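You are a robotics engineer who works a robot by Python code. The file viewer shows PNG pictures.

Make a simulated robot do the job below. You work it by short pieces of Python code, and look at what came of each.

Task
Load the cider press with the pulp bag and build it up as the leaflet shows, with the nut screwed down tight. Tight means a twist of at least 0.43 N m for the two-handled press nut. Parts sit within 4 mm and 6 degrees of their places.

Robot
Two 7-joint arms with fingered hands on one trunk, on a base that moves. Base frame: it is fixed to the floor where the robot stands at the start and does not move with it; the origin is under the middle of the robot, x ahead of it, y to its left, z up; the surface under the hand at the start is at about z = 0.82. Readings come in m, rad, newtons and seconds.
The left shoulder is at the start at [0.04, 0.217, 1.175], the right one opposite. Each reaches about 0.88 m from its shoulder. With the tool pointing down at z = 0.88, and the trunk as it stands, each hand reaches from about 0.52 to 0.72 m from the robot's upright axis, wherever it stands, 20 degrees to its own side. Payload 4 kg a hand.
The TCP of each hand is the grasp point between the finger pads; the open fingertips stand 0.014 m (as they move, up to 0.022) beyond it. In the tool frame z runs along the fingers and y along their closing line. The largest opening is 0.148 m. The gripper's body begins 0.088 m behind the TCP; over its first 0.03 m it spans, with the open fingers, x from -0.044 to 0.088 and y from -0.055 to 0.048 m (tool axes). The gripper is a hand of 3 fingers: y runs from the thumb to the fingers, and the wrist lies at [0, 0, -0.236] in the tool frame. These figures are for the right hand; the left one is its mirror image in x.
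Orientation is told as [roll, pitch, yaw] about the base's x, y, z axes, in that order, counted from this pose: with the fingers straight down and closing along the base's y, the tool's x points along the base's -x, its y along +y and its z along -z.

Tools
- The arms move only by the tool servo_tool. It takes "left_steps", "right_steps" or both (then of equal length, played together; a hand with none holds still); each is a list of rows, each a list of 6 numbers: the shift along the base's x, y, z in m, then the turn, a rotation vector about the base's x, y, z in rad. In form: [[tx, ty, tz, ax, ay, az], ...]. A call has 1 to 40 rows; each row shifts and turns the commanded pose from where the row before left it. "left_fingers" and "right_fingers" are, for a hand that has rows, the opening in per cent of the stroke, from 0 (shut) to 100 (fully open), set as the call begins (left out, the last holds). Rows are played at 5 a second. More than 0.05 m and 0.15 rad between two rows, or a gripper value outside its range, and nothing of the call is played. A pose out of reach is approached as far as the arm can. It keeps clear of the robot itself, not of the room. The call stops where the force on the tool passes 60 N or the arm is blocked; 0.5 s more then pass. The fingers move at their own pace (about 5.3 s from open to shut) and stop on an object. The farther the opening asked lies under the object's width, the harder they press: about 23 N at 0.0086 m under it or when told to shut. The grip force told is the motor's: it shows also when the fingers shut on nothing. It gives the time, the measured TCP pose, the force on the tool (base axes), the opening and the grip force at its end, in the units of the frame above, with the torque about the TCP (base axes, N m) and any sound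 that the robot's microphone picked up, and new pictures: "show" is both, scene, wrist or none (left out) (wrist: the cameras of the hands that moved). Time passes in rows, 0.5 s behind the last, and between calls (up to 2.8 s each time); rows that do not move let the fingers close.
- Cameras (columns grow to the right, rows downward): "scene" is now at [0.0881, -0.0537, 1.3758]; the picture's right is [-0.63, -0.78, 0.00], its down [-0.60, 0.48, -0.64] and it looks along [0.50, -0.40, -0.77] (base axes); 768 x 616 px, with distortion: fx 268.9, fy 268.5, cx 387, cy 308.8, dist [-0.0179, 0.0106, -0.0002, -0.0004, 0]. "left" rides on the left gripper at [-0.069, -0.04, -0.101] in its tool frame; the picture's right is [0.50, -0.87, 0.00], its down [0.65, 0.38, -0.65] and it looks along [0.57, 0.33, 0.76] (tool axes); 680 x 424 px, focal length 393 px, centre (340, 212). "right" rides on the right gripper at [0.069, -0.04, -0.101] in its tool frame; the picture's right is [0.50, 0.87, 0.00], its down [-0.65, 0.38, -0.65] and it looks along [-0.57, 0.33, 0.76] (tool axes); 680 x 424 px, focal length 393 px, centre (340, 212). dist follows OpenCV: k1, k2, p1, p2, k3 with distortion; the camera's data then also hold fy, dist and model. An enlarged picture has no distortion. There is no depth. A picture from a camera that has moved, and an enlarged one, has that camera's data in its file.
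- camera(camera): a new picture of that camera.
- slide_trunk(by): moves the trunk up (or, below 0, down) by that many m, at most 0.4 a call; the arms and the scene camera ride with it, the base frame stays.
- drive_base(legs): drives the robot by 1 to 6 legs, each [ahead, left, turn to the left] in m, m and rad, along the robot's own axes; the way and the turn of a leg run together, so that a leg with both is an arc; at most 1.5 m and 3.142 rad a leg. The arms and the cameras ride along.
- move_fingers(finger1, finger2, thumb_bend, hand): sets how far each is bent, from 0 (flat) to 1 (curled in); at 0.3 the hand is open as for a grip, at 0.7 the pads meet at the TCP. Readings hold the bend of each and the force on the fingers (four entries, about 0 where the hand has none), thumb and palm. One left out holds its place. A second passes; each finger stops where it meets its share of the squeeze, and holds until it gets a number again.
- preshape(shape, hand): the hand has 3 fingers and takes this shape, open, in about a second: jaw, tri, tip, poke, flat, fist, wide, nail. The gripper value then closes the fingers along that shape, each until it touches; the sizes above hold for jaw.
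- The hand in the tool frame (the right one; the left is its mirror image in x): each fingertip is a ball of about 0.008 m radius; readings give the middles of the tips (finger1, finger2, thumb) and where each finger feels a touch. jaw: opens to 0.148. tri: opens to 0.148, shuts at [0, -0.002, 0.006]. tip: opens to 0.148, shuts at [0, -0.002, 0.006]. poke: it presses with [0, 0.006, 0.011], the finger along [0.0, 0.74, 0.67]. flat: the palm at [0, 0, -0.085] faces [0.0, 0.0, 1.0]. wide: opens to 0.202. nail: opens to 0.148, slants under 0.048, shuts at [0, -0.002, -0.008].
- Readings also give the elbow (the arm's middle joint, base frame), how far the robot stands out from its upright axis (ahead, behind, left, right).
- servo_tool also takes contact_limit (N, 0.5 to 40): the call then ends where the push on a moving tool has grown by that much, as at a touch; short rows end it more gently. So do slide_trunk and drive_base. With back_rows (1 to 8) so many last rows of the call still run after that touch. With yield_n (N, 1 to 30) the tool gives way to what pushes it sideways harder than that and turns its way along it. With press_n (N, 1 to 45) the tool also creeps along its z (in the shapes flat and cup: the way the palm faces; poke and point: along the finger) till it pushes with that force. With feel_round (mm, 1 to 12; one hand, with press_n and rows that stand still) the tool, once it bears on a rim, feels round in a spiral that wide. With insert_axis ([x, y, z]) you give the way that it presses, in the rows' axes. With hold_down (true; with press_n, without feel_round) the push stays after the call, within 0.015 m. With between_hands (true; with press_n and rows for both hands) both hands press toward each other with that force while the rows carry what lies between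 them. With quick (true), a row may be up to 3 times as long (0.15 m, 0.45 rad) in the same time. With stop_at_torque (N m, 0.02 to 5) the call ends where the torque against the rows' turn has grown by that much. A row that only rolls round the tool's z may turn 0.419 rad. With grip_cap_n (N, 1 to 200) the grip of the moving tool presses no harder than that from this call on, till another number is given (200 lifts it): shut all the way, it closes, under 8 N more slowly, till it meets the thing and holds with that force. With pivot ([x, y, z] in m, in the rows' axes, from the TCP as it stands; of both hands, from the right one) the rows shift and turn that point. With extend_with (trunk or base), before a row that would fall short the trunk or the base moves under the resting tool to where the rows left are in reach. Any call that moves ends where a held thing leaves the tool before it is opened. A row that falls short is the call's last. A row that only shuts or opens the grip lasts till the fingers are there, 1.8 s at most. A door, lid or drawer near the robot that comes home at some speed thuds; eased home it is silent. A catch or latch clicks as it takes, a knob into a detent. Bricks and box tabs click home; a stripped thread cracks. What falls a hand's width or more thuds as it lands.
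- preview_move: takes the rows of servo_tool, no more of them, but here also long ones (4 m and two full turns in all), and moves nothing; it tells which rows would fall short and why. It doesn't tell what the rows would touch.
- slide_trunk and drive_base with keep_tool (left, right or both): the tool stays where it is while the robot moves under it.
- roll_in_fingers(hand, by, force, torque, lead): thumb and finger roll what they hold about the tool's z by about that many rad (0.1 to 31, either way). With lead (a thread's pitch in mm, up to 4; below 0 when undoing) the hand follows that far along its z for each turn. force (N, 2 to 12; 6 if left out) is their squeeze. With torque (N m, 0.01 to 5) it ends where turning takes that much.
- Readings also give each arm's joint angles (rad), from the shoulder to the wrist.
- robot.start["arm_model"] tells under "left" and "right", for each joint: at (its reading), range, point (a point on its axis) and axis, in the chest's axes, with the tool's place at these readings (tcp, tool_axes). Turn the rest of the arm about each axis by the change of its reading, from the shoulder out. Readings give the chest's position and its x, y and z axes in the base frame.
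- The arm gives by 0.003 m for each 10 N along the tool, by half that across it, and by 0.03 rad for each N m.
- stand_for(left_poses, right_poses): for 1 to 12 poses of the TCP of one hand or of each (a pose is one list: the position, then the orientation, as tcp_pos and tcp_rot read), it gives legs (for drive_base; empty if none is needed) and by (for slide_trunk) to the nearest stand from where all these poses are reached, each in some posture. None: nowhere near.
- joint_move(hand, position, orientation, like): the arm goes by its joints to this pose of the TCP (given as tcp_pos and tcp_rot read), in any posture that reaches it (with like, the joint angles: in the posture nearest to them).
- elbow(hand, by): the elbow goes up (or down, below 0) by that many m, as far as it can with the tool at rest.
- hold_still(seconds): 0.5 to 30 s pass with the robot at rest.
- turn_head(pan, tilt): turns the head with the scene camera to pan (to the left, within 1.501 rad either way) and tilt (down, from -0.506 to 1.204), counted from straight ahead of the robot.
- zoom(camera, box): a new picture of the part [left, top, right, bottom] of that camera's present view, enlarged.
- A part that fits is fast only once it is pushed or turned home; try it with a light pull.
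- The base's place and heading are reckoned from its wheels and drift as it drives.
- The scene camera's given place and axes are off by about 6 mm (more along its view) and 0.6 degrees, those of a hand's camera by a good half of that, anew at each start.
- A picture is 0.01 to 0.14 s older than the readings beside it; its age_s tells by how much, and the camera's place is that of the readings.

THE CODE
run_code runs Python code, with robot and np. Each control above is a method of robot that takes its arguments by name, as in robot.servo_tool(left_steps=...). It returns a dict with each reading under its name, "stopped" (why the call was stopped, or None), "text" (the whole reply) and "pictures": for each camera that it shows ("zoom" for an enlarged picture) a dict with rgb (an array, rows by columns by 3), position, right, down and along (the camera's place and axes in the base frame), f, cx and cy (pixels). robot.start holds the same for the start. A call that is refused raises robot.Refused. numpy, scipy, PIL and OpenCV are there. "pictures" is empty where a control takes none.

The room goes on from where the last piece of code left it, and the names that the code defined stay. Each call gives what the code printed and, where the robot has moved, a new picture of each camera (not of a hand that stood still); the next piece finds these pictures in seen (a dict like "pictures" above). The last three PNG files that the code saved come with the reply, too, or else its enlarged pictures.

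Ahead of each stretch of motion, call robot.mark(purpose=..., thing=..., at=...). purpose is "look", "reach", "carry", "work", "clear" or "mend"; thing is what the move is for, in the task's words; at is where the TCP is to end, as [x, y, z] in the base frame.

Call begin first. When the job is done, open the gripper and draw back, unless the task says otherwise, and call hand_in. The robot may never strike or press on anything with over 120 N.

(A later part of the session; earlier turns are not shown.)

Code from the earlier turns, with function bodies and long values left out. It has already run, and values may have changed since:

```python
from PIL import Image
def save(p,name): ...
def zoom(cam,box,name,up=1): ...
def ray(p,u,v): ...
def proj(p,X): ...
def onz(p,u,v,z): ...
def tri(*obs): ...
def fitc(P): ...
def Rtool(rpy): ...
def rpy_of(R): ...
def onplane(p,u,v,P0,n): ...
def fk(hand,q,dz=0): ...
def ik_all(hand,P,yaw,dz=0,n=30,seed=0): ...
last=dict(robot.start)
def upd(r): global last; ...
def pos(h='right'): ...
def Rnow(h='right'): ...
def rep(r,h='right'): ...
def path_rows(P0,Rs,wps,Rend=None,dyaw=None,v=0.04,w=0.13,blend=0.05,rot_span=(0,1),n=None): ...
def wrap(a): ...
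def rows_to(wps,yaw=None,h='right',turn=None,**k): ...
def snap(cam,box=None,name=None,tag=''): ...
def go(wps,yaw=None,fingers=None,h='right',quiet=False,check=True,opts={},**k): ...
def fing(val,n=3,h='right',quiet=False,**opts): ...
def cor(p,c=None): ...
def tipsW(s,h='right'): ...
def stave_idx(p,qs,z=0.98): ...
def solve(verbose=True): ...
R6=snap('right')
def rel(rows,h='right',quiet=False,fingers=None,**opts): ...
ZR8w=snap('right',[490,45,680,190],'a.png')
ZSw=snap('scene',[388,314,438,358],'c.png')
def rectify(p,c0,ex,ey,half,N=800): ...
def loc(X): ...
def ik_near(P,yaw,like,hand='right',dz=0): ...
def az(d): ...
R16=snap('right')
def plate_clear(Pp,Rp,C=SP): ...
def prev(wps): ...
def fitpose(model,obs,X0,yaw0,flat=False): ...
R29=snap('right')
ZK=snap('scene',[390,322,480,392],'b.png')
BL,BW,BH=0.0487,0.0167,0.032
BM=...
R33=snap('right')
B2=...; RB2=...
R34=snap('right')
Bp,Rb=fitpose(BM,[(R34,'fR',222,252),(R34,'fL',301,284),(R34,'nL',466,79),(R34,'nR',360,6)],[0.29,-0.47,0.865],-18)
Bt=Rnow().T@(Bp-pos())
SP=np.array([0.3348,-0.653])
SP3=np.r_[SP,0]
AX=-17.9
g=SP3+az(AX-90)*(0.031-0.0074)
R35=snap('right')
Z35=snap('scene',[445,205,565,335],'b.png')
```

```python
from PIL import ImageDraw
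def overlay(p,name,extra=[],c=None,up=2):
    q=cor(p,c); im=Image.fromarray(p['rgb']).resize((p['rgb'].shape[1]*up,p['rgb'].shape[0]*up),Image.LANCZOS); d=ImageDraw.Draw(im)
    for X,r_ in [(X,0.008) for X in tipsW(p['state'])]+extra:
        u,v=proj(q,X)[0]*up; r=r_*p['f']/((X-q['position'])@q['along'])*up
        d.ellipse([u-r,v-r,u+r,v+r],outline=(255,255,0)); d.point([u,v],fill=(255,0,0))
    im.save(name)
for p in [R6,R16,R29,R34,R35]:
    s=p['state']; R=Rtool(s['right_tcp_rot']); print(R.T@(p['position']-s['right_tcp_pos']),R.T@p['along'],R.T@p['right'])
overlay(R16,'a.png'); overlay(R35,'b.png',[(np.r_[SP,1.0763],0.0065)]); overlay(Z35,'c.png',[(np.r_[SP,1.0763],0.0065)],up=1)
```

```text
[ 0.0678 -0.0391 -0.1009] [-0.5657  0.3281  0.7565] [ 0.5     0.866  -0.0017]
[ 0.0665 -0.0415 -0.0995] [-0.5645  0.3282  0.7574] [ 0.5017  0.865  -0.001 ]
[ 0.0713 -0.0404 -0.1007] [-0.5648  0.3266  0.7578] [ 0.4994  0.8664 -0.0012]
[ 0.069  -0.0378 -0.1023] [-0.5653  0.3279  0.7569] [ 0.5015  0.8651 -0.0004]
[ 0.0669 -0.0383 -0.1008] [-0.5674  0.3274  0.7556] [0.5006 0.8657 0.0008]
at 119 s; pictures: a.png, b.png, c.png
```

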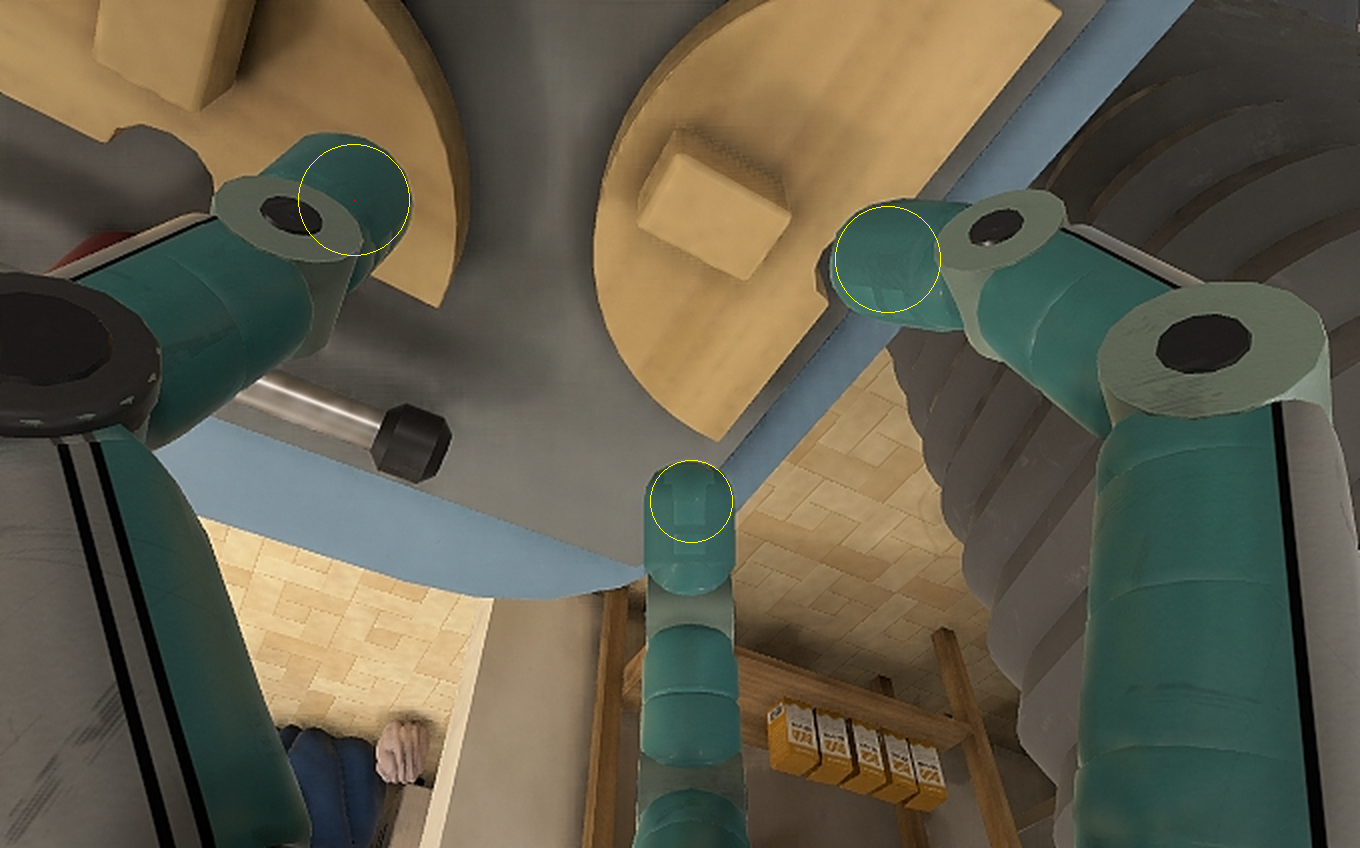

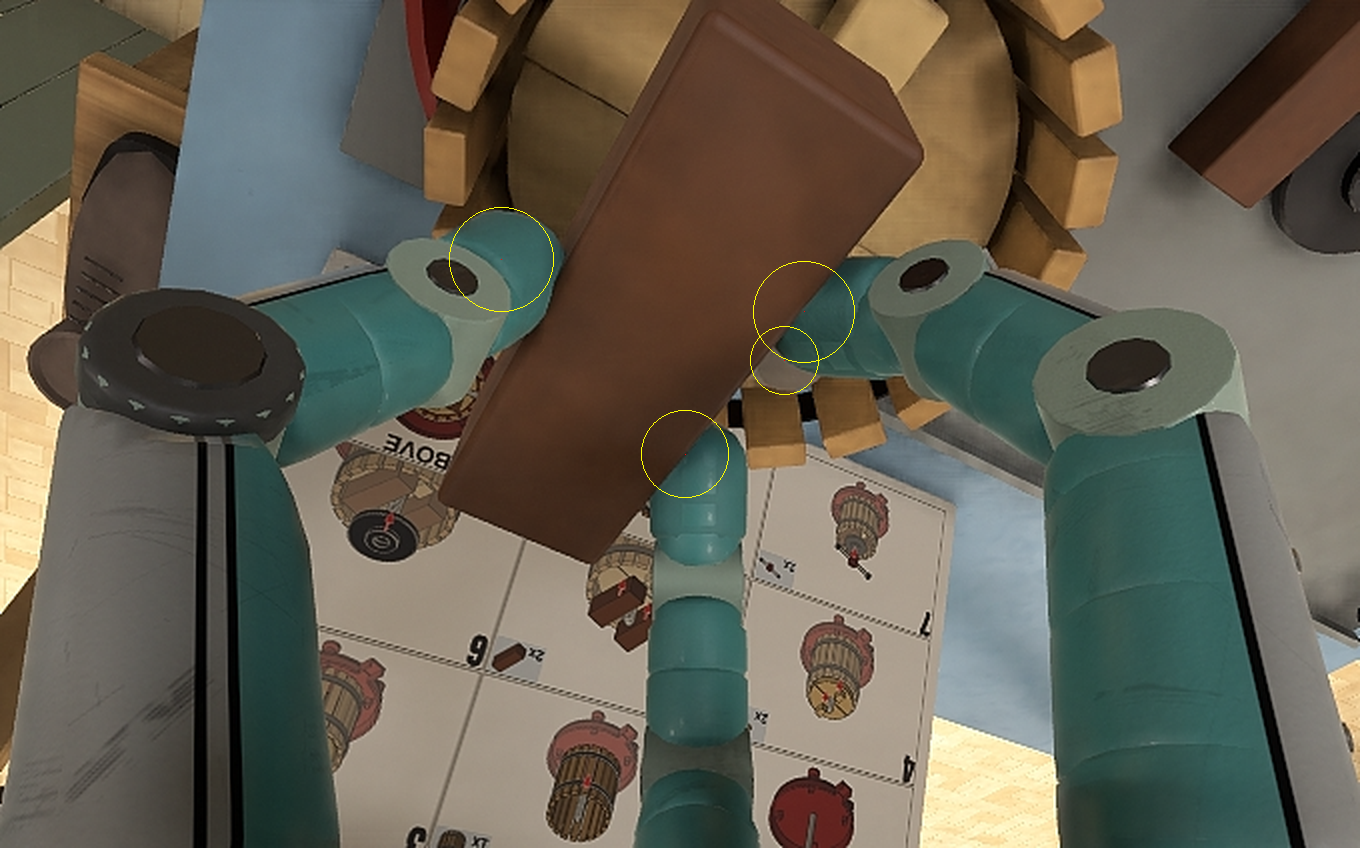

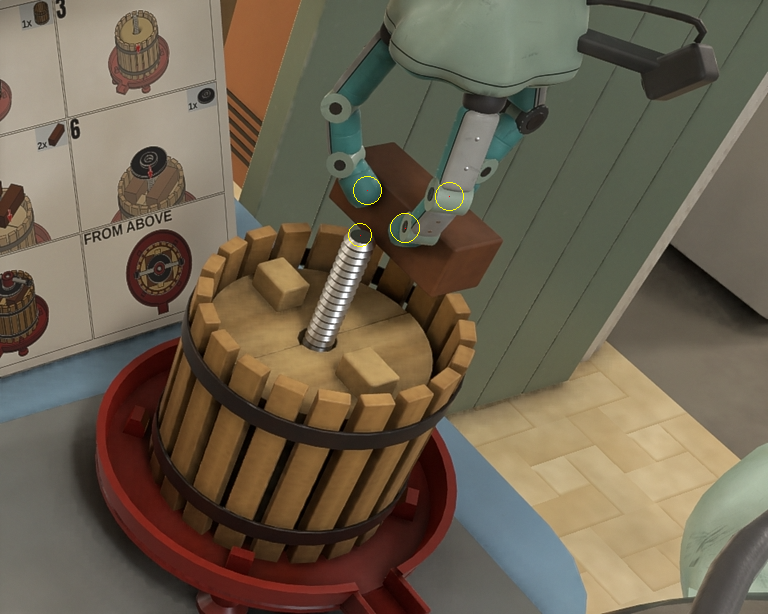

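```python
Bp,Rb=fitpose(BM,[(R35,'fR',219,250),(R35,'fL',297,283),(R35,'nL',464,78),(R35,'nR',357,5)],np.r_[SP,1.096],-18)
Bp,Rb=fitpose(BM,[(R35,'fR',219,250),(R35,'fL',297,283),(R35,'nL',464,78),(R35,'nR',357,5)],np.r_[SP,1.096],-18,flat=True)
cB=fitc([onz(cor(R35),*q,1.021) for q in [(229,31),(222,82),(547,44),(545,96),(530,140),(428,221),(388,228)]]); print('basket',cB)
def rt(X,C): d=np.r_[X[:2]-C[:2],0]; return np.array([d@az(AX),d@az(AX+90)])
print('block rel basket',rt(Bp,cB[0]),'rel SP',rt(Bp,SP), 'sp',onz(cor(R35),389,180,1.0763))
Bp2,Rb2=fitpose(BM,[(Z35,'nR',502,239),(Z35,'nL',451,256),(Z35,'nLb',435,297),(Z35,'nRb',483,280),(Z35,'fR',394,141),(Z35,'fLb',329,196)],np.r_[SP,1.096],-18,flat=True)
P=np.array([onz(cor(Z35),*q,Bp[2]) for q in [(451,256),(394,141)]]).mean(0); s=onz(cor(Z35),361,236,1.0763); print(P,s,rt(P,s))
for q in [[(254,264),(281,293),(309,284),(282,257)],[(344,354),(372,388),(400,378),(371,346)]]:
    K=np.array([onz(cor(Z35),*x,1.011) for x in q]).mean(0); print('knob',rt(K,s))
```

```text
pos [ 0.3259 -0.6817  1.0954] rpy deg [  3.5  -0.4 -19.3] res [-0. -0.  0.  0. -0.  0.  0.  0.]
pos [ 0.3257 -0.6818  1.0959] rpy deg [  0.    0.  -19.3] res [-1.  2.  1. -2.  0. -1.  0.  1.  0.  0.]
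basket (array([ 0.3348, -0.6523]), np.float64(0.0772), 0.00056)
block rel basket [ 0.0005 -0.0308] rel SP [ 0.0002 -0.0302] sp [ 0.3348 -0.6542  1.0763]
pos [ 0.3275 -0.6952  1.0891] rpy deg [ -0.   -0.  -18.2] res [ 2. -0.  3. -3. -2. -0. -3.  3. -1.  0.  1.  1. -0. -0.]
[ 0.3235 -0.6836  1.0959] [ 0.3341 -0.6528  1.0763] [-0.0007 -0.0326]
knob [0.0462 0.0002]
knob [-0.0428 -0.0018]
at 119 s; pictures: none, as the robot has not moved
```

```python
r=rel([(0,0.0003,-0.005,0,0,0.012)]+[(0,0,-0.01)]*5+[(0,0,-0.004)]*2+[(0,0,-0.002)]*6,contact_limit=3)
R36=snap('right'); Z36=snap('scene',[445,225,550,335],'b.png')
```

```text
stopped: stopped in row 14 (right hand): the force on the tool changed by as much as was asked; the commanded pose now lies on the row's line, as far along as the tool got | t 123.5
   tcp_pos [0.3271, -0.6746, 1.0273]
   tcp_rot [0.001, 0.004, -0.302]
   ft_force [0.4, 0.7, -0.3]
   moment [0.0, -0.01, 0.02]
   opening 0.0409
   gripper_force 10.1
   bend [0.63, 0.62, 0.58]
   finger forces [7.9, 6.5, 0.0, 0.0, 14.2, 0.0]
   fingertips [[0.0165, 0.0143, 0.004], [-0.0194, 0.0132, 0.0038], [-0.0001, -0.0308, 0.006]]
   joint angles [0.771, 1.58, -1.0, 1.349, -1.993, 1.611, 1.157]
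   elbow [0.068, -0.5831, 1.3275]
   trunk [-0.5, 0.005] [0.0047, -0.002, 1.3297]
  * right_touch [[0.0183, 0.0081, 0.004], [-0.0188, 0.0083, 0.0044], [-0.0002, -0.0258, 0.006]]
  * right joints allow a turn about the tool's z of [1.745, -4.014]
  * stopped in row 14 (right hand) the force on the tool changed by as much as was asked; the commanded pose now lies on the row's line, as far along as the tool got
at 124 s; pictures: scene, right, b.png
```

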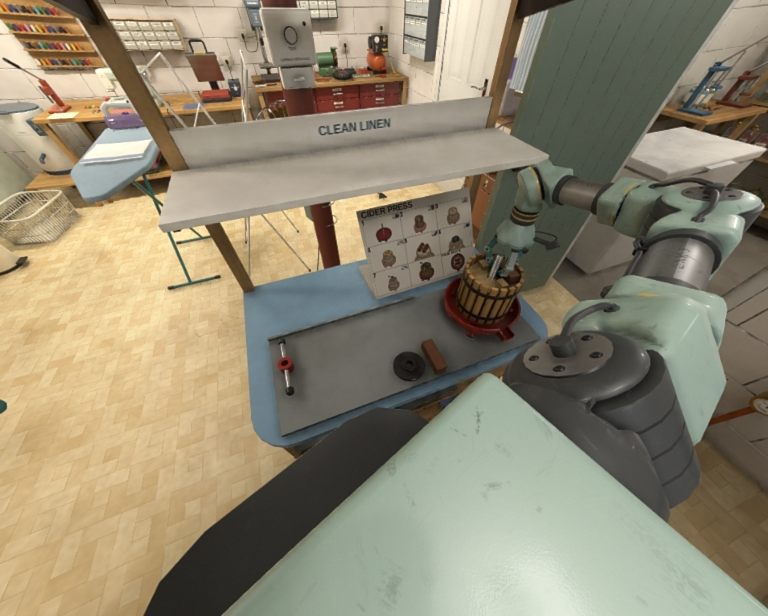

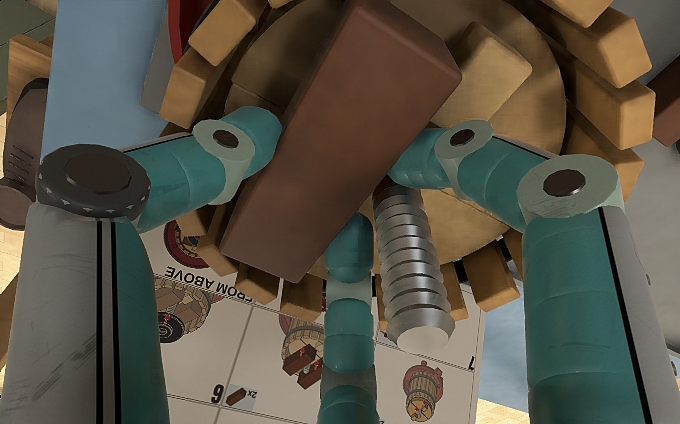

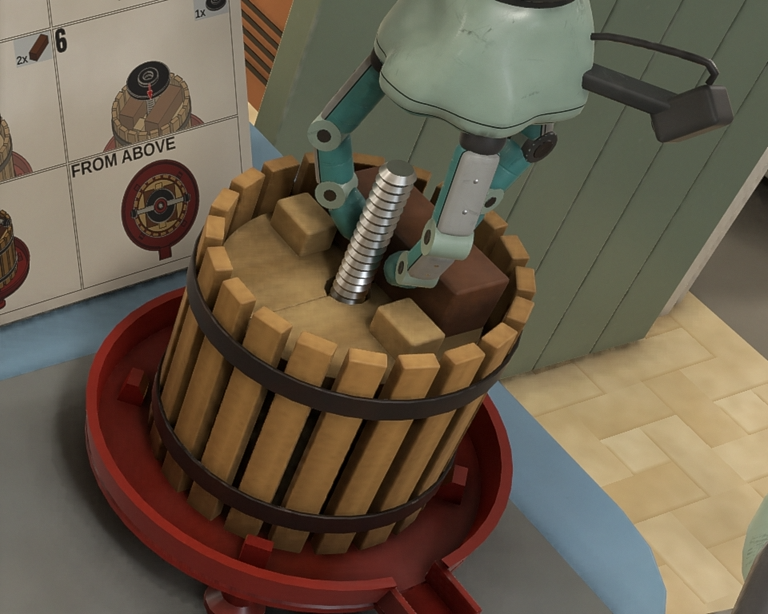

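```python
Bp,Rb=fitpose(BM,[(R36,'fR',219,251),(R36,'fL',297,284),(R36,'nL',464,79),(R36,'nR',357,6)],np.r_[SP,1.03],-18,flat=True)
s=onz(cor(R36),423,340,1.0763); print(s,rt(Bp,s),rt(Bp,SP))
cB=fitc([onz(cor(R36),*q,1.021) for q in [(211,33),(182,96),(626,53),(630,115),(622,178),(496,297),(302,311)]]); print('basket',cB,rt(Bp,cB[0]))
s2=onz(cor(Z36),399,166.5,1.0763); print(s2,[rt(onz(cor(Z36),*q,Bp[2]),s2) for q in [(454,297),(511,280)]])
```

```text
pos [ 0.3263 -0.6805  1.0274] rpy deg [  0.    0.  -18.6] res [-1.  2.  1. -2. -0. -1.  1.  1.  0.  0.]
[ 0.3335 -0.6514  1.0763] [ 0.0021 -0.0298] [ 0.0004 -0.0287]
basket (array([ 0.3328, -0.6527]), np.float64(0.0758), 0.00065) [ 0.0024 -0.0284]
[ 0.3345 -0.6532  1.0763] [array([-0.0485, -0.016 ]), array([-0.0488, -0.0503])]
at 124 s; pictures: none, as the robot has not moved
```

```python
robot.mark(purpose='clear',thing='first block',at=[0.327,-0.675,1.12])
r=rel([(-0.0005,0,-0.0005),(0,0,0),(0,0,0)],fingers=38)
R37=snap('right',None,'a.png')
assert max(r['right_finger forces'])<1.5
g=np.array([0.3022,-0.4085,0])+az(-108.2)*0.008
robot.mark(purpose='reach',thing='second block',at=[float(g[0]),float(g[1]),0.865])
p0=pos()
r=go([(p0[0],p0[1],1.12),(g[0],g[1]-0.05,1.11),(g[0],g[1],1.0),(g[0],g[1],0.915)],yaw=41.8,v=0.028,rot_span=(0.17,0.8),blend=[0.025,0.06,0.04])
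R38=snap('right'); Z38=snap('scene',[445,225,550,335],'b.png')
```

```text
stopped: None | t 125.2
   tcp_pos [0.3267, -0.6745, 1.0276]
   tcp_rot [0.001, 0.003, -0.302]
   ft_force [-1.0, -1.2, 3.0]
   moment [0.04, 0.0, 0.06]
   opening 0.0563
   gripper_force 0.1
   bend [0.55, 0.55, 0.55]
   finger forces [1.6, 1.5, 0.0, 0.0, 0.0, 0.0]
   fingertips [[0.032, 0.0175, 0.0061], [-0.0301, 0.0181, 0.0066], [-0.0002, -0.0367, 0.0059]]
   joint angles [0.77, 1.581, -1.0, 1.349, -1.99, 1.609, 1.155]
   elbow [0.068, -0.5831, 1.3275]
   trunk [-0.5, 0.005] [0.0043, -0.0015, 1.3298]
  * left_mean force [-0.2, 0.05, 0.08]
  * right_mean force [-0.77, -0.02, 1.8]
  * right_touch [[0.0316, 0.0191, 0.015], [-0.0321, 0.016, 0.0147], None]
  * right joints allow a turn about the tool's z of [1.745, -4.014]
Traceback (most recent call last):
  File "code76", line 5, in <module>
    assert max(r['right_finger forces'])<1.5
           ^^^^^^^^^^^^^^^^^^^^^^^^^^^^^^^^^
AssertionError
at 125 s; pictures: scene, right, a.png
```

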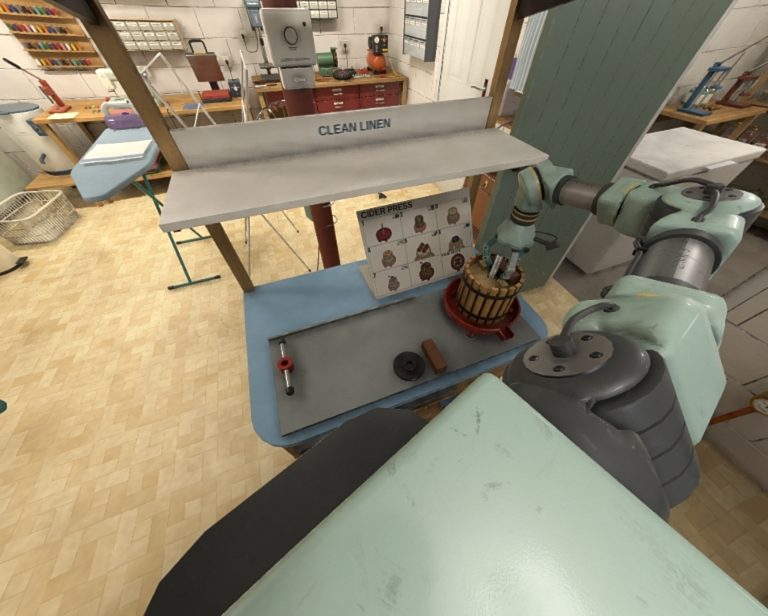

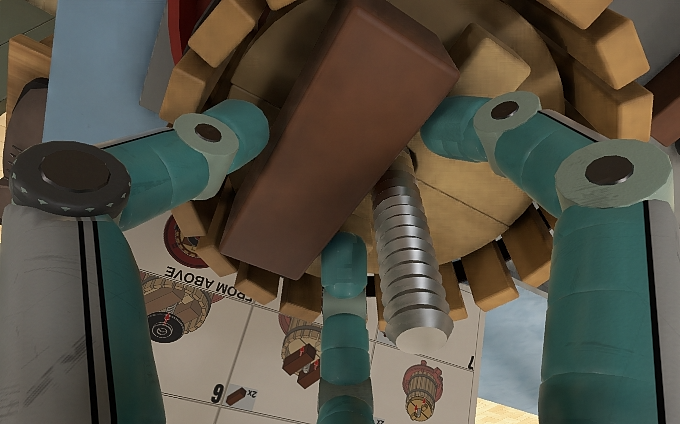

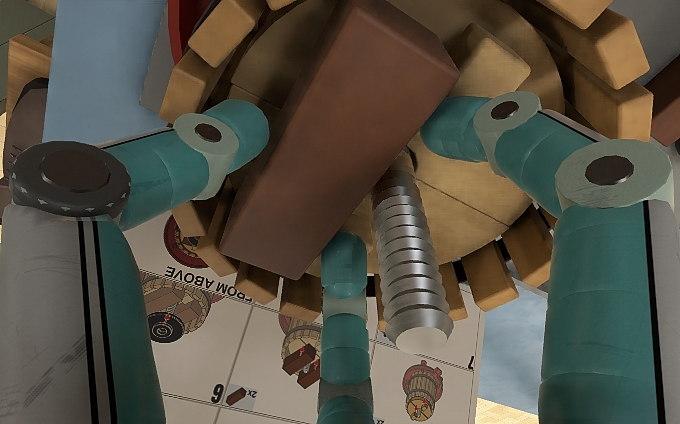

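```python
g=np.array([0.3022,-0.4085,0])+az(-108.2)*0.008-[0.001,0.001,0]
robot.mark(purpose='reach',thing='second block',at=[float(g[0]),float(g[1]),0.865])
p0=pos()
r=go([(p0[0],p0[1],1.125),(g[0],g[1]-0.05,1.11),(g[0],g[1],1.0),(g[0],g[1],0.915)],yaw=41.8,v=0.028,rot_span=(0.17,0.8),blend=[0.025,0.06,0.04])
R38=snap('right'); Z38=snap('scene',[445,225,550,335],'b.png')
```

```text
stopped: None | t 130.5
   tcp_pos [0.2981, -0.419, 0.9149]
   tcp_rot [0.004, -0.005, 0.728]
   ft_force [0.0, 0.2, -0.3]
   moment [-0.02, -0.01, -0.02]
   opening 0.0564
   gripper_force 0.0
   bend [0.54, 0.54, 0.55]
   finger forces [0.0, 0.0, 0.0, 0.0, 0.1, 0.0]
   fingertips [[0.0321, 0.0186, 0.0056], [-0.0326, 0.0183, 0.0063], [-0.0002, -0.0367, 0.0059]]
   joint angles [0.623, 1.428, -1.192, 2.136, -2.389, 1.382, 1.223]
   elbow [0.094, -0.5743, 1.271]
   trunk [-0.5, 0.005] [0.0049, -0.0003, 1.328]
  * right joints allow a turn about the tool's z of [1.745, -4.189]
at 130 s; pictures: scene, right, b.png
```

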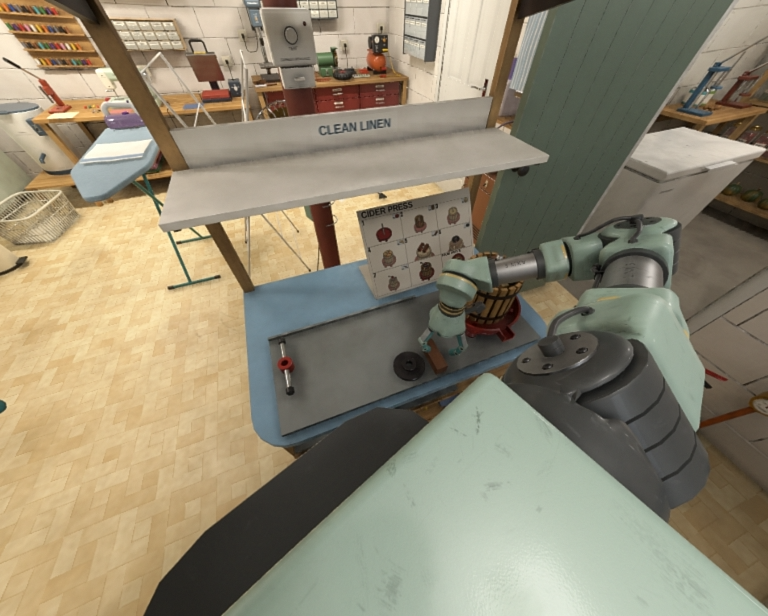

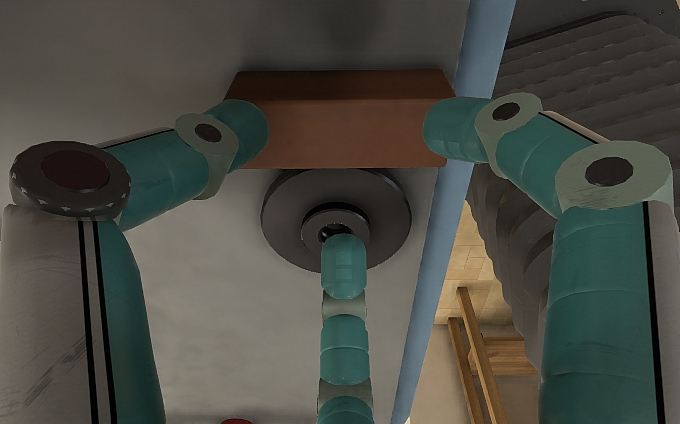

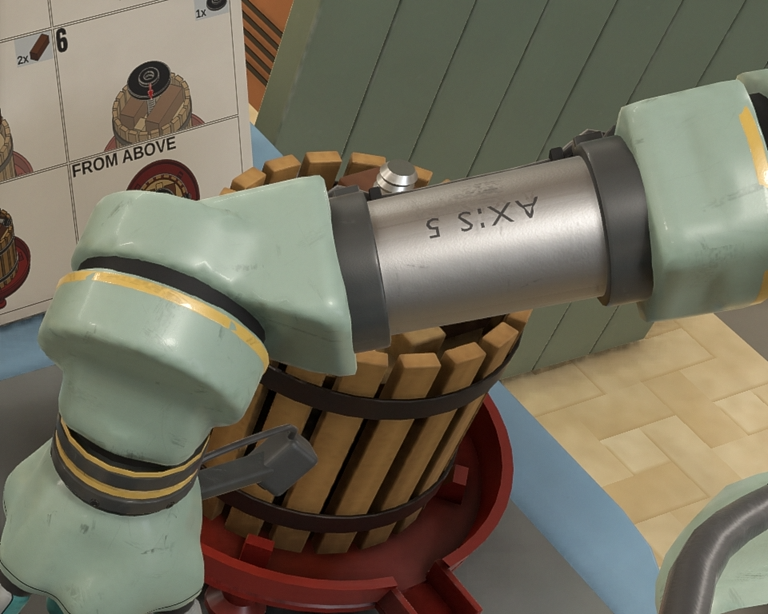

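```python
def tcpcam(p): return np.array(p['position'])-Rtool(p['state']['right_tcp_rot'])@np.array([0.0665,-0.0415,-0.0995])
a=onz(cor(R38),238,71,0.8335); b=onz(cor(R38),441,69,0.8335); c=(a+b)/2+az(71.8)*BW
print(a,b,np.linalg.norm(a-b),np.degrees(np.arctan2(*(a-b)[1::-1])),c,tcpcam(R38),pos())
print(onz(cor(R38),340,99,0.8655),onz(cor(R38),340,168,0.8655))
d=c+az(-108.2)*0.008-tcpcam(R38); print(d)
assert np.linalg.norm(d[:2])<0.007
g=pos()+d
r=go([(g[0],g[1],0.8657)],yaw=41.8,v=0.012,fingers=50)
r=fing(15,n=4,grip_cap_n=10)
R39=snap('right')
```

```text
[ 0.3414 -0.4397  0.8335] [ 0.2509 -0.41    0.8335] 0.09525862898277106 -18.160791209428428 [ 0.3014 -0.409   0.8335] [ 0.2961 -0.418   0.9163] [ 0.2981 -0.419   0.9149]
[ 0.2958 -0.4252  0.8655] [ 0.3066 -0.3931  0.8655]
[ 0.0028  0.0015 -0.0828]
stopped: None | t 132.3
   tcp_pos [0.302, -0.4163, 0.8656]
   tcp_rot [-0.001, -0.004, 0.727]
   ft_force [0.0, -0.5, -0.4]
   moment [0.02, -0.01, -0.02]
   opening 0.0732
   gripper_force 0.1
   bend [0.5, 0.5, 0.5]
   finger forces [0.2, 0.0, 0.1, 0.0, 0.1, 0.0]
   fingertips [[0.0378, 0.0214, 0.0057], [-0.0389, 0.0217, 0.006], [0.0, -0.045, 0.0066]]
   joint angles [0.552, 1.346, -1.22, 2.033, -2.45, 1.292, 1.258]
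   elbow [0.1057, -0.5656, 1.2444]
   trunk [-0.5, 0.005] [0.0049, -0.0003, 1.328]
  * right joints allow a turn about the tool's z of [2.269, -4.363]
stopped: None | t 134.0
   tcp_pos [0.3021, -0.4169, 0.8646]
   tcp_rot [-0.001, -0.004, 0.727]
   ft_force [0.3, -0.5, 0.0]
   moment [0.03, 0.01, 0.02]
   opening 0.0418
   gripper_force 10.1
   bend [0.62, 0.57, 0.59]
   finger forces [5.5, 11.6, 0.0, 0.0, 6.0, 0.0]
   fingertips [[0.0214, 0.011, 0.0041], [-0.028, 0.0163, 0.007], [0.0004, -0.0251, 0.0048]]
   joint angles [0.552, 1.344, -1.22, 2.032, -2.45, 1.292, 1.258]
   elbow [0.1057, -0.5656, 1.2444]
   trunk [-0.5, 0.005] [0.0048, -0.0002, 1.328]
  * left_mean force [0.0, -0.05, -0.02]
  * right_mean force [0.09, -0.22, 0.41]
  * right_touch [[0.0158, 0.0137, 0.0051], [-0.0244, 0.0131, 0.0058], [-0.0056, -0.0231, 0.0048]]
  * right joints allow a turn about the tool's z of [2.269, -4.363]
at 134 s; pictures: scene, right
```

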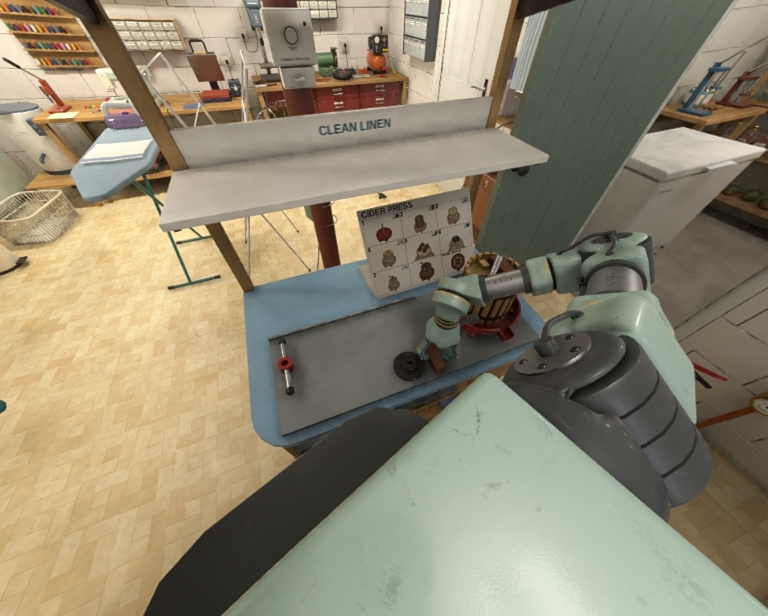

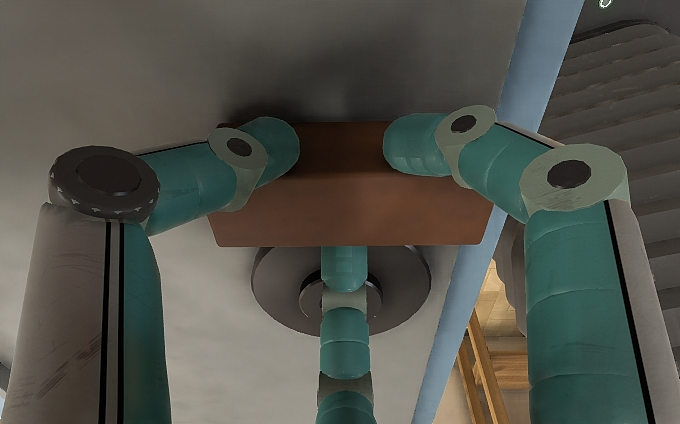

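```python
g=np.array([0.334,-0.653,0])+az(AX+90)*(0.031-0.0104)
robot.mark(purpose='carry',thing='second block',at=[float(g[0]),float(g[1]),1.027])
r=go([(0.302,-0.42,1.10),(g[0],g[1],1.10)],yaw=AX+60,v=0.026,blend=0.1)
R40=snap('right'); Z40=snap('scene',[445,205,565,335],'b.png')
```

```text
stopped: None | t 138.5
   tcp_pos [0.3406, -0.634, 1.1004]
   tcp_rot [-0.002, 0.004, 0.734]
   ft_force [-0.5, 0.6, -0.4]
   moment [0.02, 0.0, -0.03]
   opening 0.0417
   gripper_force 10.2
   bend [0.64, 0.57, 0.59]
   finger forces [5.5, 11.2, 0.0, 0.1, 5.7, 0.0]
   fingertips [[0.0185, 0.0076, 0.0036], [-0.0289, 0.0152, 0.0067], [0.0002, -0.0245, 0.0053]]
   joint angles [0.829, 1.602, -0.829, 1.527, -2.169, 1.908, 0.154]
   elbow [0.0602, -0.5802, 1.3409]
   trunk [-0.5, 0.005] [0.0035, -0.0007, 1.3287]
  * right_touch [[0.014, 0.0111, 0.003], [-0.0238, 0.0134, 0.0063], [-0.0055, -0.0214, 0.0045]]
  * right joints allow a turn about the tool's z of [2.793, -3.142]
at 139 s; pictures: scene, right, b.png
```

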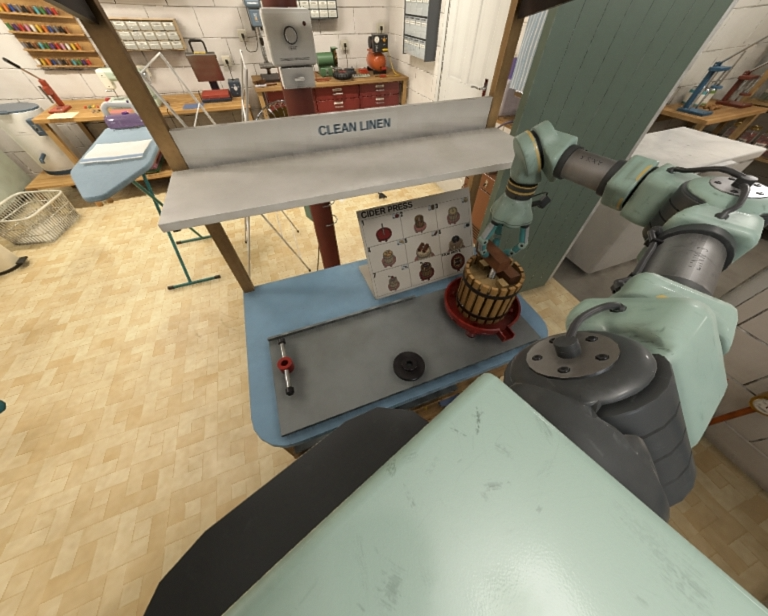

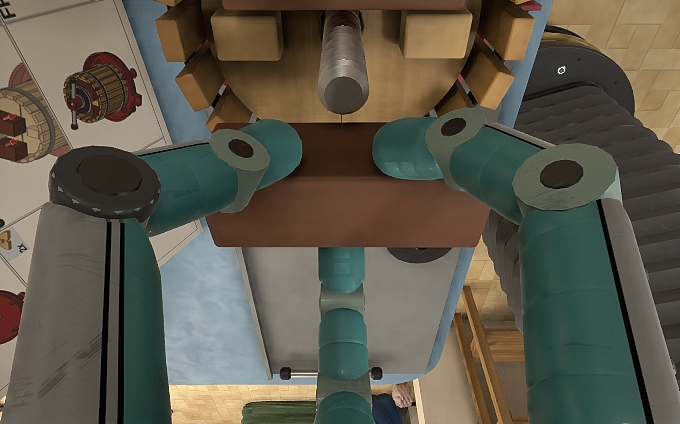

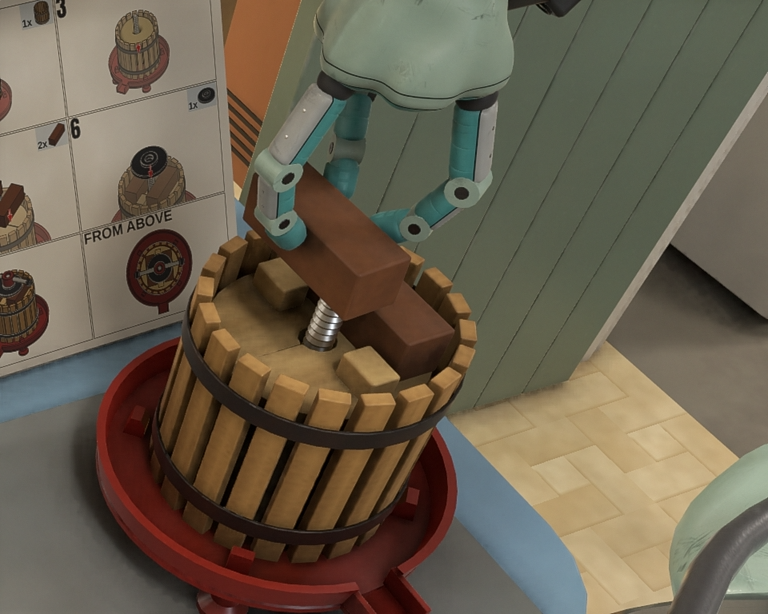

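```python
Q=cor(R40); s=onz(Q,344,96,1.0763); T=tcpcam(R40); print('sp',s,'tcp',T,rt(T,s))
for zt in [1.100,1.102,1.104]:
    a=onz(Q,215,247,zt); b=onz(Q,479,248,zt); print(zt,np.linalg.norm(a-b),rt(a,s),rt(b,s),rt(onz(Q,340,176,zt),s),rt(onz(Q,340,123,zt-BH),s))
print([rt(T+Rnow()@np.array(t),s) for t in last['right_fingertips']])
print('block1 inner top edge',rt(onz(Q,222,11,1.0265),s),rt(onz(Q,467,9,1.0265),s))
print('knobs',rt(onz(Q,279,60,1.012),s),rt(onz(Q,277,15,1.012),s),rt(onz(Q,405,59,1.012),s),rt(onz(Q,406,13,1.012),s))
```

```text
sp [ 0.3336 -0.6512  1.0763] tcp [ 0.339  -0.6322  1.1014] [-0.0007  0.0198]
1.1 0.09783747345156554 [0.0479 0.0479] [-0.0499  0.0489] [0.0014 0.0161] [0.0015 0.0144]
1.102 0.09592677818961144 [0.047  0.0459] [-0.0489  0.0468] [0.0014 0.0147] [0.0014 0.0133]
1.104 0.09401608292765731 [0.0461 0.0439] [-0.0479  0.0448] [0.0014 0.0133] [0.0014 0.0123]
[array([-0.0166,  0.0076]), array([0.0006, 0.0524]), array([0.0204, 0.0073])]
block1 inner top edge [ 0.0497 -0.0147] [-0.0504 -0.0148]
knobs [0.0307 0.0104] [ 0.0295 -0.0094] [-0.0295  0.0103] [-0.0279 -0.0099]
at 139 s; pictures: none, as the robot has not moved
```

```python
r=rel([(-0.0005,0,-0.005)]+[(0,0,-0.005)]*2+[(-0.0002,-0.0002,-0.01)]*4+[(0,0,-0.004)]*3+[(0,0,-0.002)]*6,contact_limit=3)
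R41=snap('right'); Z41=snap('scene',[445,225,550,335],'b.png')
```

```text
stopped: stopped in row 15 (right hand): the force on the tool changed by as much as was asked; the commanded pose now lies on the row's line, as far along as the tool got | t 142.9
   tcp_pos [0.3391, -0.6339, 1.0277]
   tcp_rot [-0.001, 0.001, 0.735]
   ft_force [-1.1, 0.0, 1.7]
   moment [0.07, -0.02, 0.03]
   opening 0.0417
   gripper_force 9.6
   bend [0.64, 0.57, 0.59]
   finger forces [5.9, 11.8, 0.0, 0.1, 6.1, 0.1]
   fingertips [[0.0185, 0.0076, 0.0036], [-0.0289, 0.0152, 0.0067], [-0.001, -0.0242, 0.0037]]
   joint angles [0.721, 1.583, -0.941, 1.51, -2.032, 1.609, 0.284]
   elbow [0.0649, -0.5821, 1.3246]
   trunk [-0.5, 0.006] [0.0034, -0.0005, 1.3286]
  * right_touch [[0.0141, 0.0116, 0.0024], [-0.0241, 0.012, 0.0055], [-0.0045, -0.0207, 0.0039]]
  * right joints allow a turn about the tool's z of [2.618, -3.142]
  * stopped in row 15 (right hand) the force on the tool changed by as much as was asked; the commanded pose now lies on the row's line, as far along as the tool got
at 143 s; pictures: scene, right, b.png
```

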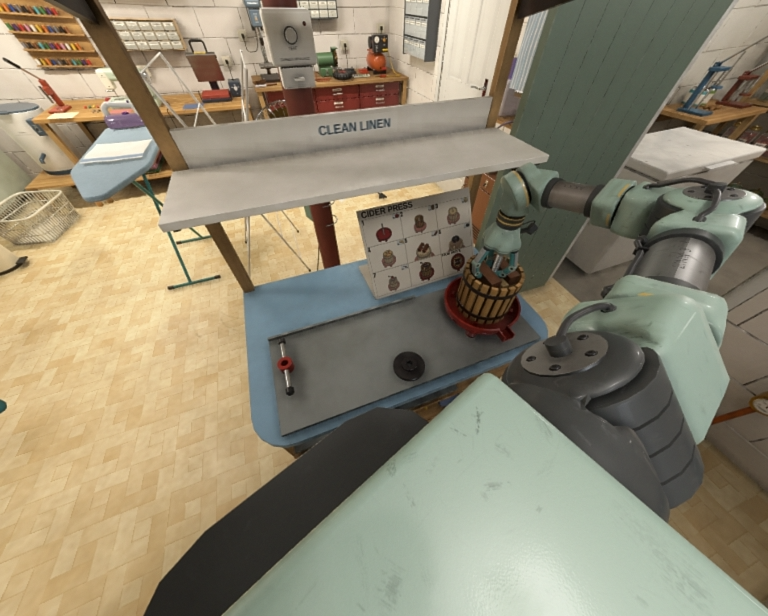

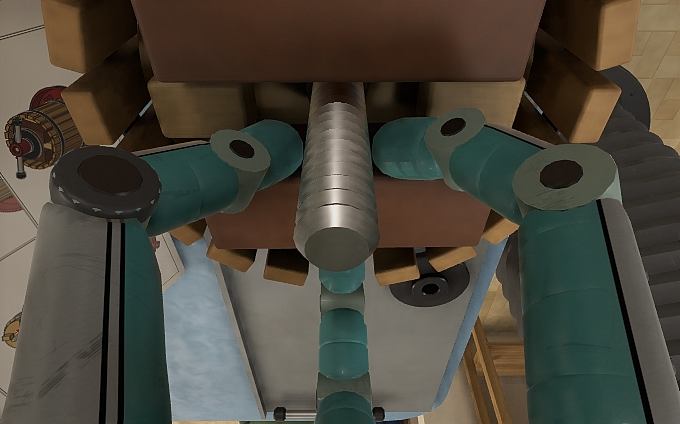

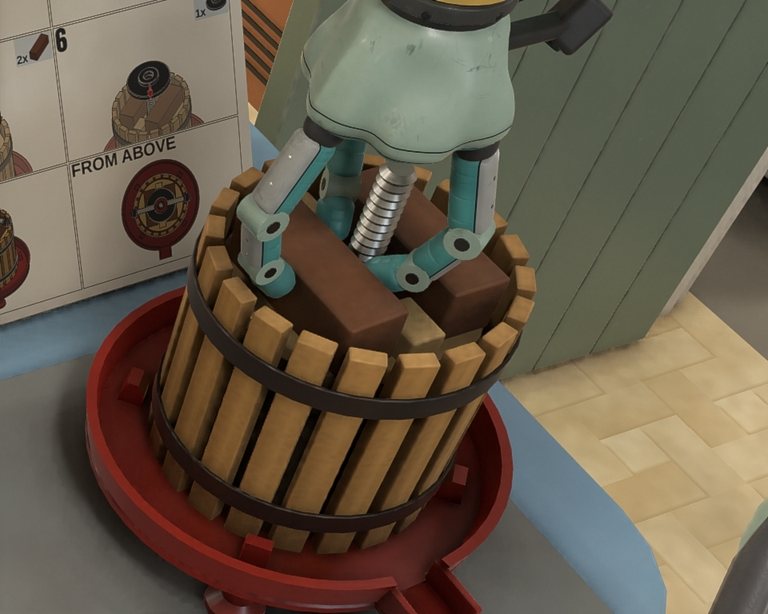

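```python
robot.mark(purpose='clear',thing='second block',at=[0.339,-0.634,1.12])
r=rel([(0,0,0.0005),(0,0,0.0005),(0,0,0)],fingers=39)
R42=snap('right')
Q=cor(ZSw)
disc=[(128,270),(150,195),(210,128),(290,91),(380,79),(470,92),(560,138),(625,208),(655,300),(640,385),(590,455),(510,502),(420,518),(320,503),(225,455),(155,370)]
boss=[(272,255),(290,205),(335,172),(395,162),(455,178),(500,218),(516,275),(497,325),(450,356),(395,364),(335,347),(290,308)]
hole=[(333,252),(350,217),(390,206),(435,220),(457,262),(437,297),(395,308),(352,291)]
for z in [0.841,0.843,0.845]: print('disc',z,fitc([onz(Q,*q,z) for q in disc]))
print('bottom',fitc([onz(Q,*q,0.8335) for q in [(140,375),(215,470),(310,523),(410,537),(500,522),(580,475)]]))
for z in [0.849,0.851]: print('boss',z,fitc([onz(Q,*q,z) for q in boss]),fitc([onz(Q,*q,z) for q in hole]))
Q=cor(ZR8w)
for z in [0.841,0.843,0.845]: print('disc',z,fitc([onz(Q,*q,z) for q in [(208,325),(240,367),(330,391),(440,362),(530,302),(598,215),(611,140),(580,80),(500,55),(380,82),(270,160),(208,260)]]))
for z in [0.849,0.851]: print('boss',z,fitc([onz(Q,*q,z) for q in [(321,280),(338,316),(390,329),(460,304),(505,250),(503,200),(460,174),(400,185),(345,228)]]))
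```

```text
stopped: None | t 144.5
   tcp_pos [0.3387, -0.6337, 1.028]
   tcp_rot [-0.002, 0.002, 0.735]
   ft_force [0.3, 0.2, 0.1]
   moment [-0.01, 0.01, 0.0]
   opening 0.058
   gripper_force 0.0
   bend [0.54, 0.54, 0.54]
   finger forces [0.0, 0.0, 0.0, 0.0, 0.1, 0.1]
   fingertips [[0.0319, 0.0178, 0.0056], [-0.0321, 0.0193, 0.0065], [0.0003, -0.0368, 0.0064]]
   joint angles [0.719, 1.585, -0.941, 1.513, -2.033, 1.609, 0.288]
   elbow [0.0659, -0.5839, 1.3287]
   trunk [-0.5, 0.006] [0.0034, -0.0006, 1.3287]
  * right joints allow a turn about the tool's z of [2.618, -3.142]
disc 0.841 (array([ 0.3287, -0.3374]), np.float64(0.0457), 0.00028)
disc 0.843 (array([ 0.3279, -0.3364]), np.float64(0.0456), 0.00028)
disc 0.845 (array([ 0.327 , -0.3353]), np.float64(0.0454), 0.00027)
bottom (array([ 0.3292, -0.3374]), np.float64(0.0455), 0.00018)
boss 0.849 (array([ 0.329 , -0.3373]), np.float64(0.021), 9e-05) (array([ 0.3297, -0.338 ]), np.float64(0.0107), 0.00011)
boss 0.851 (array([ 0.3281, -0.3363]), np.float64(0.0209), 9e-05) (array([ 0.3288, -0.3369]), np.float64(0.0107), 0.00011)
disc 0.841 (array([ 0.3282, -0.334 ]), np.float64(0.0451), 0.00094)
disc 0.843 (array([ 0.3287, -0.3356]), np.float64(0.0447), 0.00093)
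disc 0.845 (array([ 0.3293, -0.3373]), np.float64(0.0443), 0.00092)
boss 0.849 (array([ 0.3281, -0.3343]), np.float64(0.0208), 0.00029)
boss 0.851 (array([ 0.3287, -0.336 ]), np.float64(0.0207), 0.00028)
at 145 s; pictures: scene, right
```

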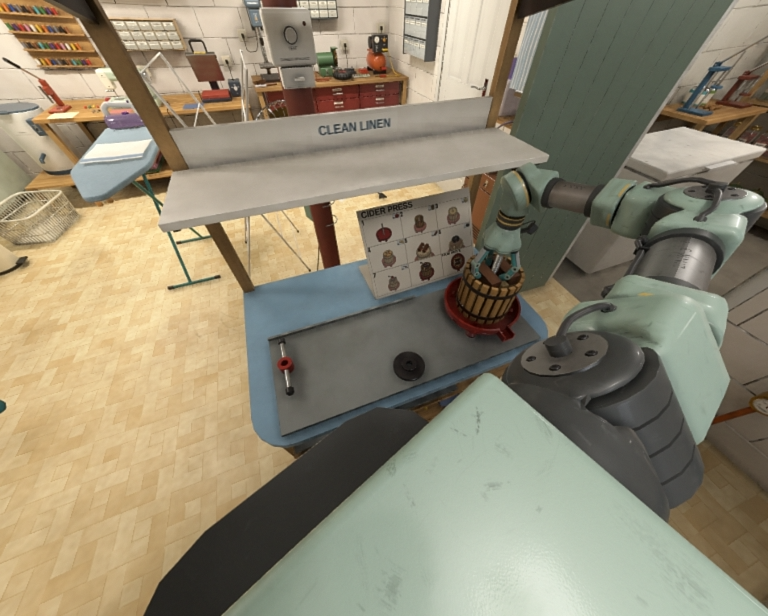

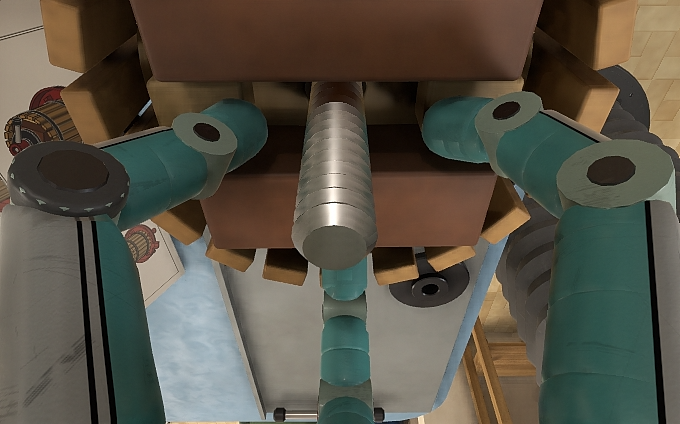

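```python
Q=cor(R42); s=onz(Q,334.5,247,1.0763); T=tcpcam(R42); print('sp in tcp frame',s-T+pos())
print('b2',rt(onz(Q,214,249,1.0275),s),rt(onz(Q,480,246,1.0275),s),'b1',rt(onz(Q,154,82,1.0275),s),rt(onz(Q,523,80,1.0275),s))
Q=cor(R41); s=onz(Q,336.5,248,1.0763); print('sp in tcp frame',s-tcpcam(R41)+R41['state']['right_tcp_pos'])
robot.mark(purpose='reach',thing='washer',at=[0.330,-0.338,0.849])
p0=pos()
r=go([(p0[0],p0[1],1.06)],v=0.02,quiet=True)
r=go([(p0[0],p0[1],1.115),(0.330,-0.42,1.10),(0.330,-0.338,0.98),(0.330,-0.338,0.895)],yaw=42,v=0.028,blend=[0.03,0.06,0.04],fingers=74)
R43=snap('right'); Z43=snap('scene',[445,225,550,335],'b.png')
```

```text
sp in tcp frame [ 0.3356 -0.6532  1.0733]
b2 [0.0473 0.0507] [-0.0533  0.0494] b1 [ 0.0497 -0.0144] [-0.0506 -0.0144]
sp in tcp frame [ 0.3357 -0.6533  1.0733]
stopped: None | t 151.1
   tcp_pos [0.3296, -0.3357, 0.8957]
   tcp_rot [-0.003, 0.003, 0.734]
   ft_force [-0.7, -0.3, -0.1]
   moment [0.01, 0.02, -0.01]
   opening 0.1081
   gripper_force 0.0
   bend [0.41, 0.41, 0.41]
   finger forces [0.0, 0.0, 0.0, 0.1, 0.0, 0.1]
   fingertips [[0.0537, 0.0311, 0.0058], [-0.0547, 0.0314, 0.0061], [0.0004, -0.063, 0.0057]]
   joint angles [0.511, 1.14, -0.99, 2.154, -2.665, 1.738, 1.225]
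   elbow [0.1402, -0.5374, 1.1868]
   trunk [-0.5, 0.006] [0.0031, 0.0004, 1.3293]
  * right joints allow a turn about the tool's z of [1.92, -4.538]
at 151 s; pictures: scene, right, b.png
```

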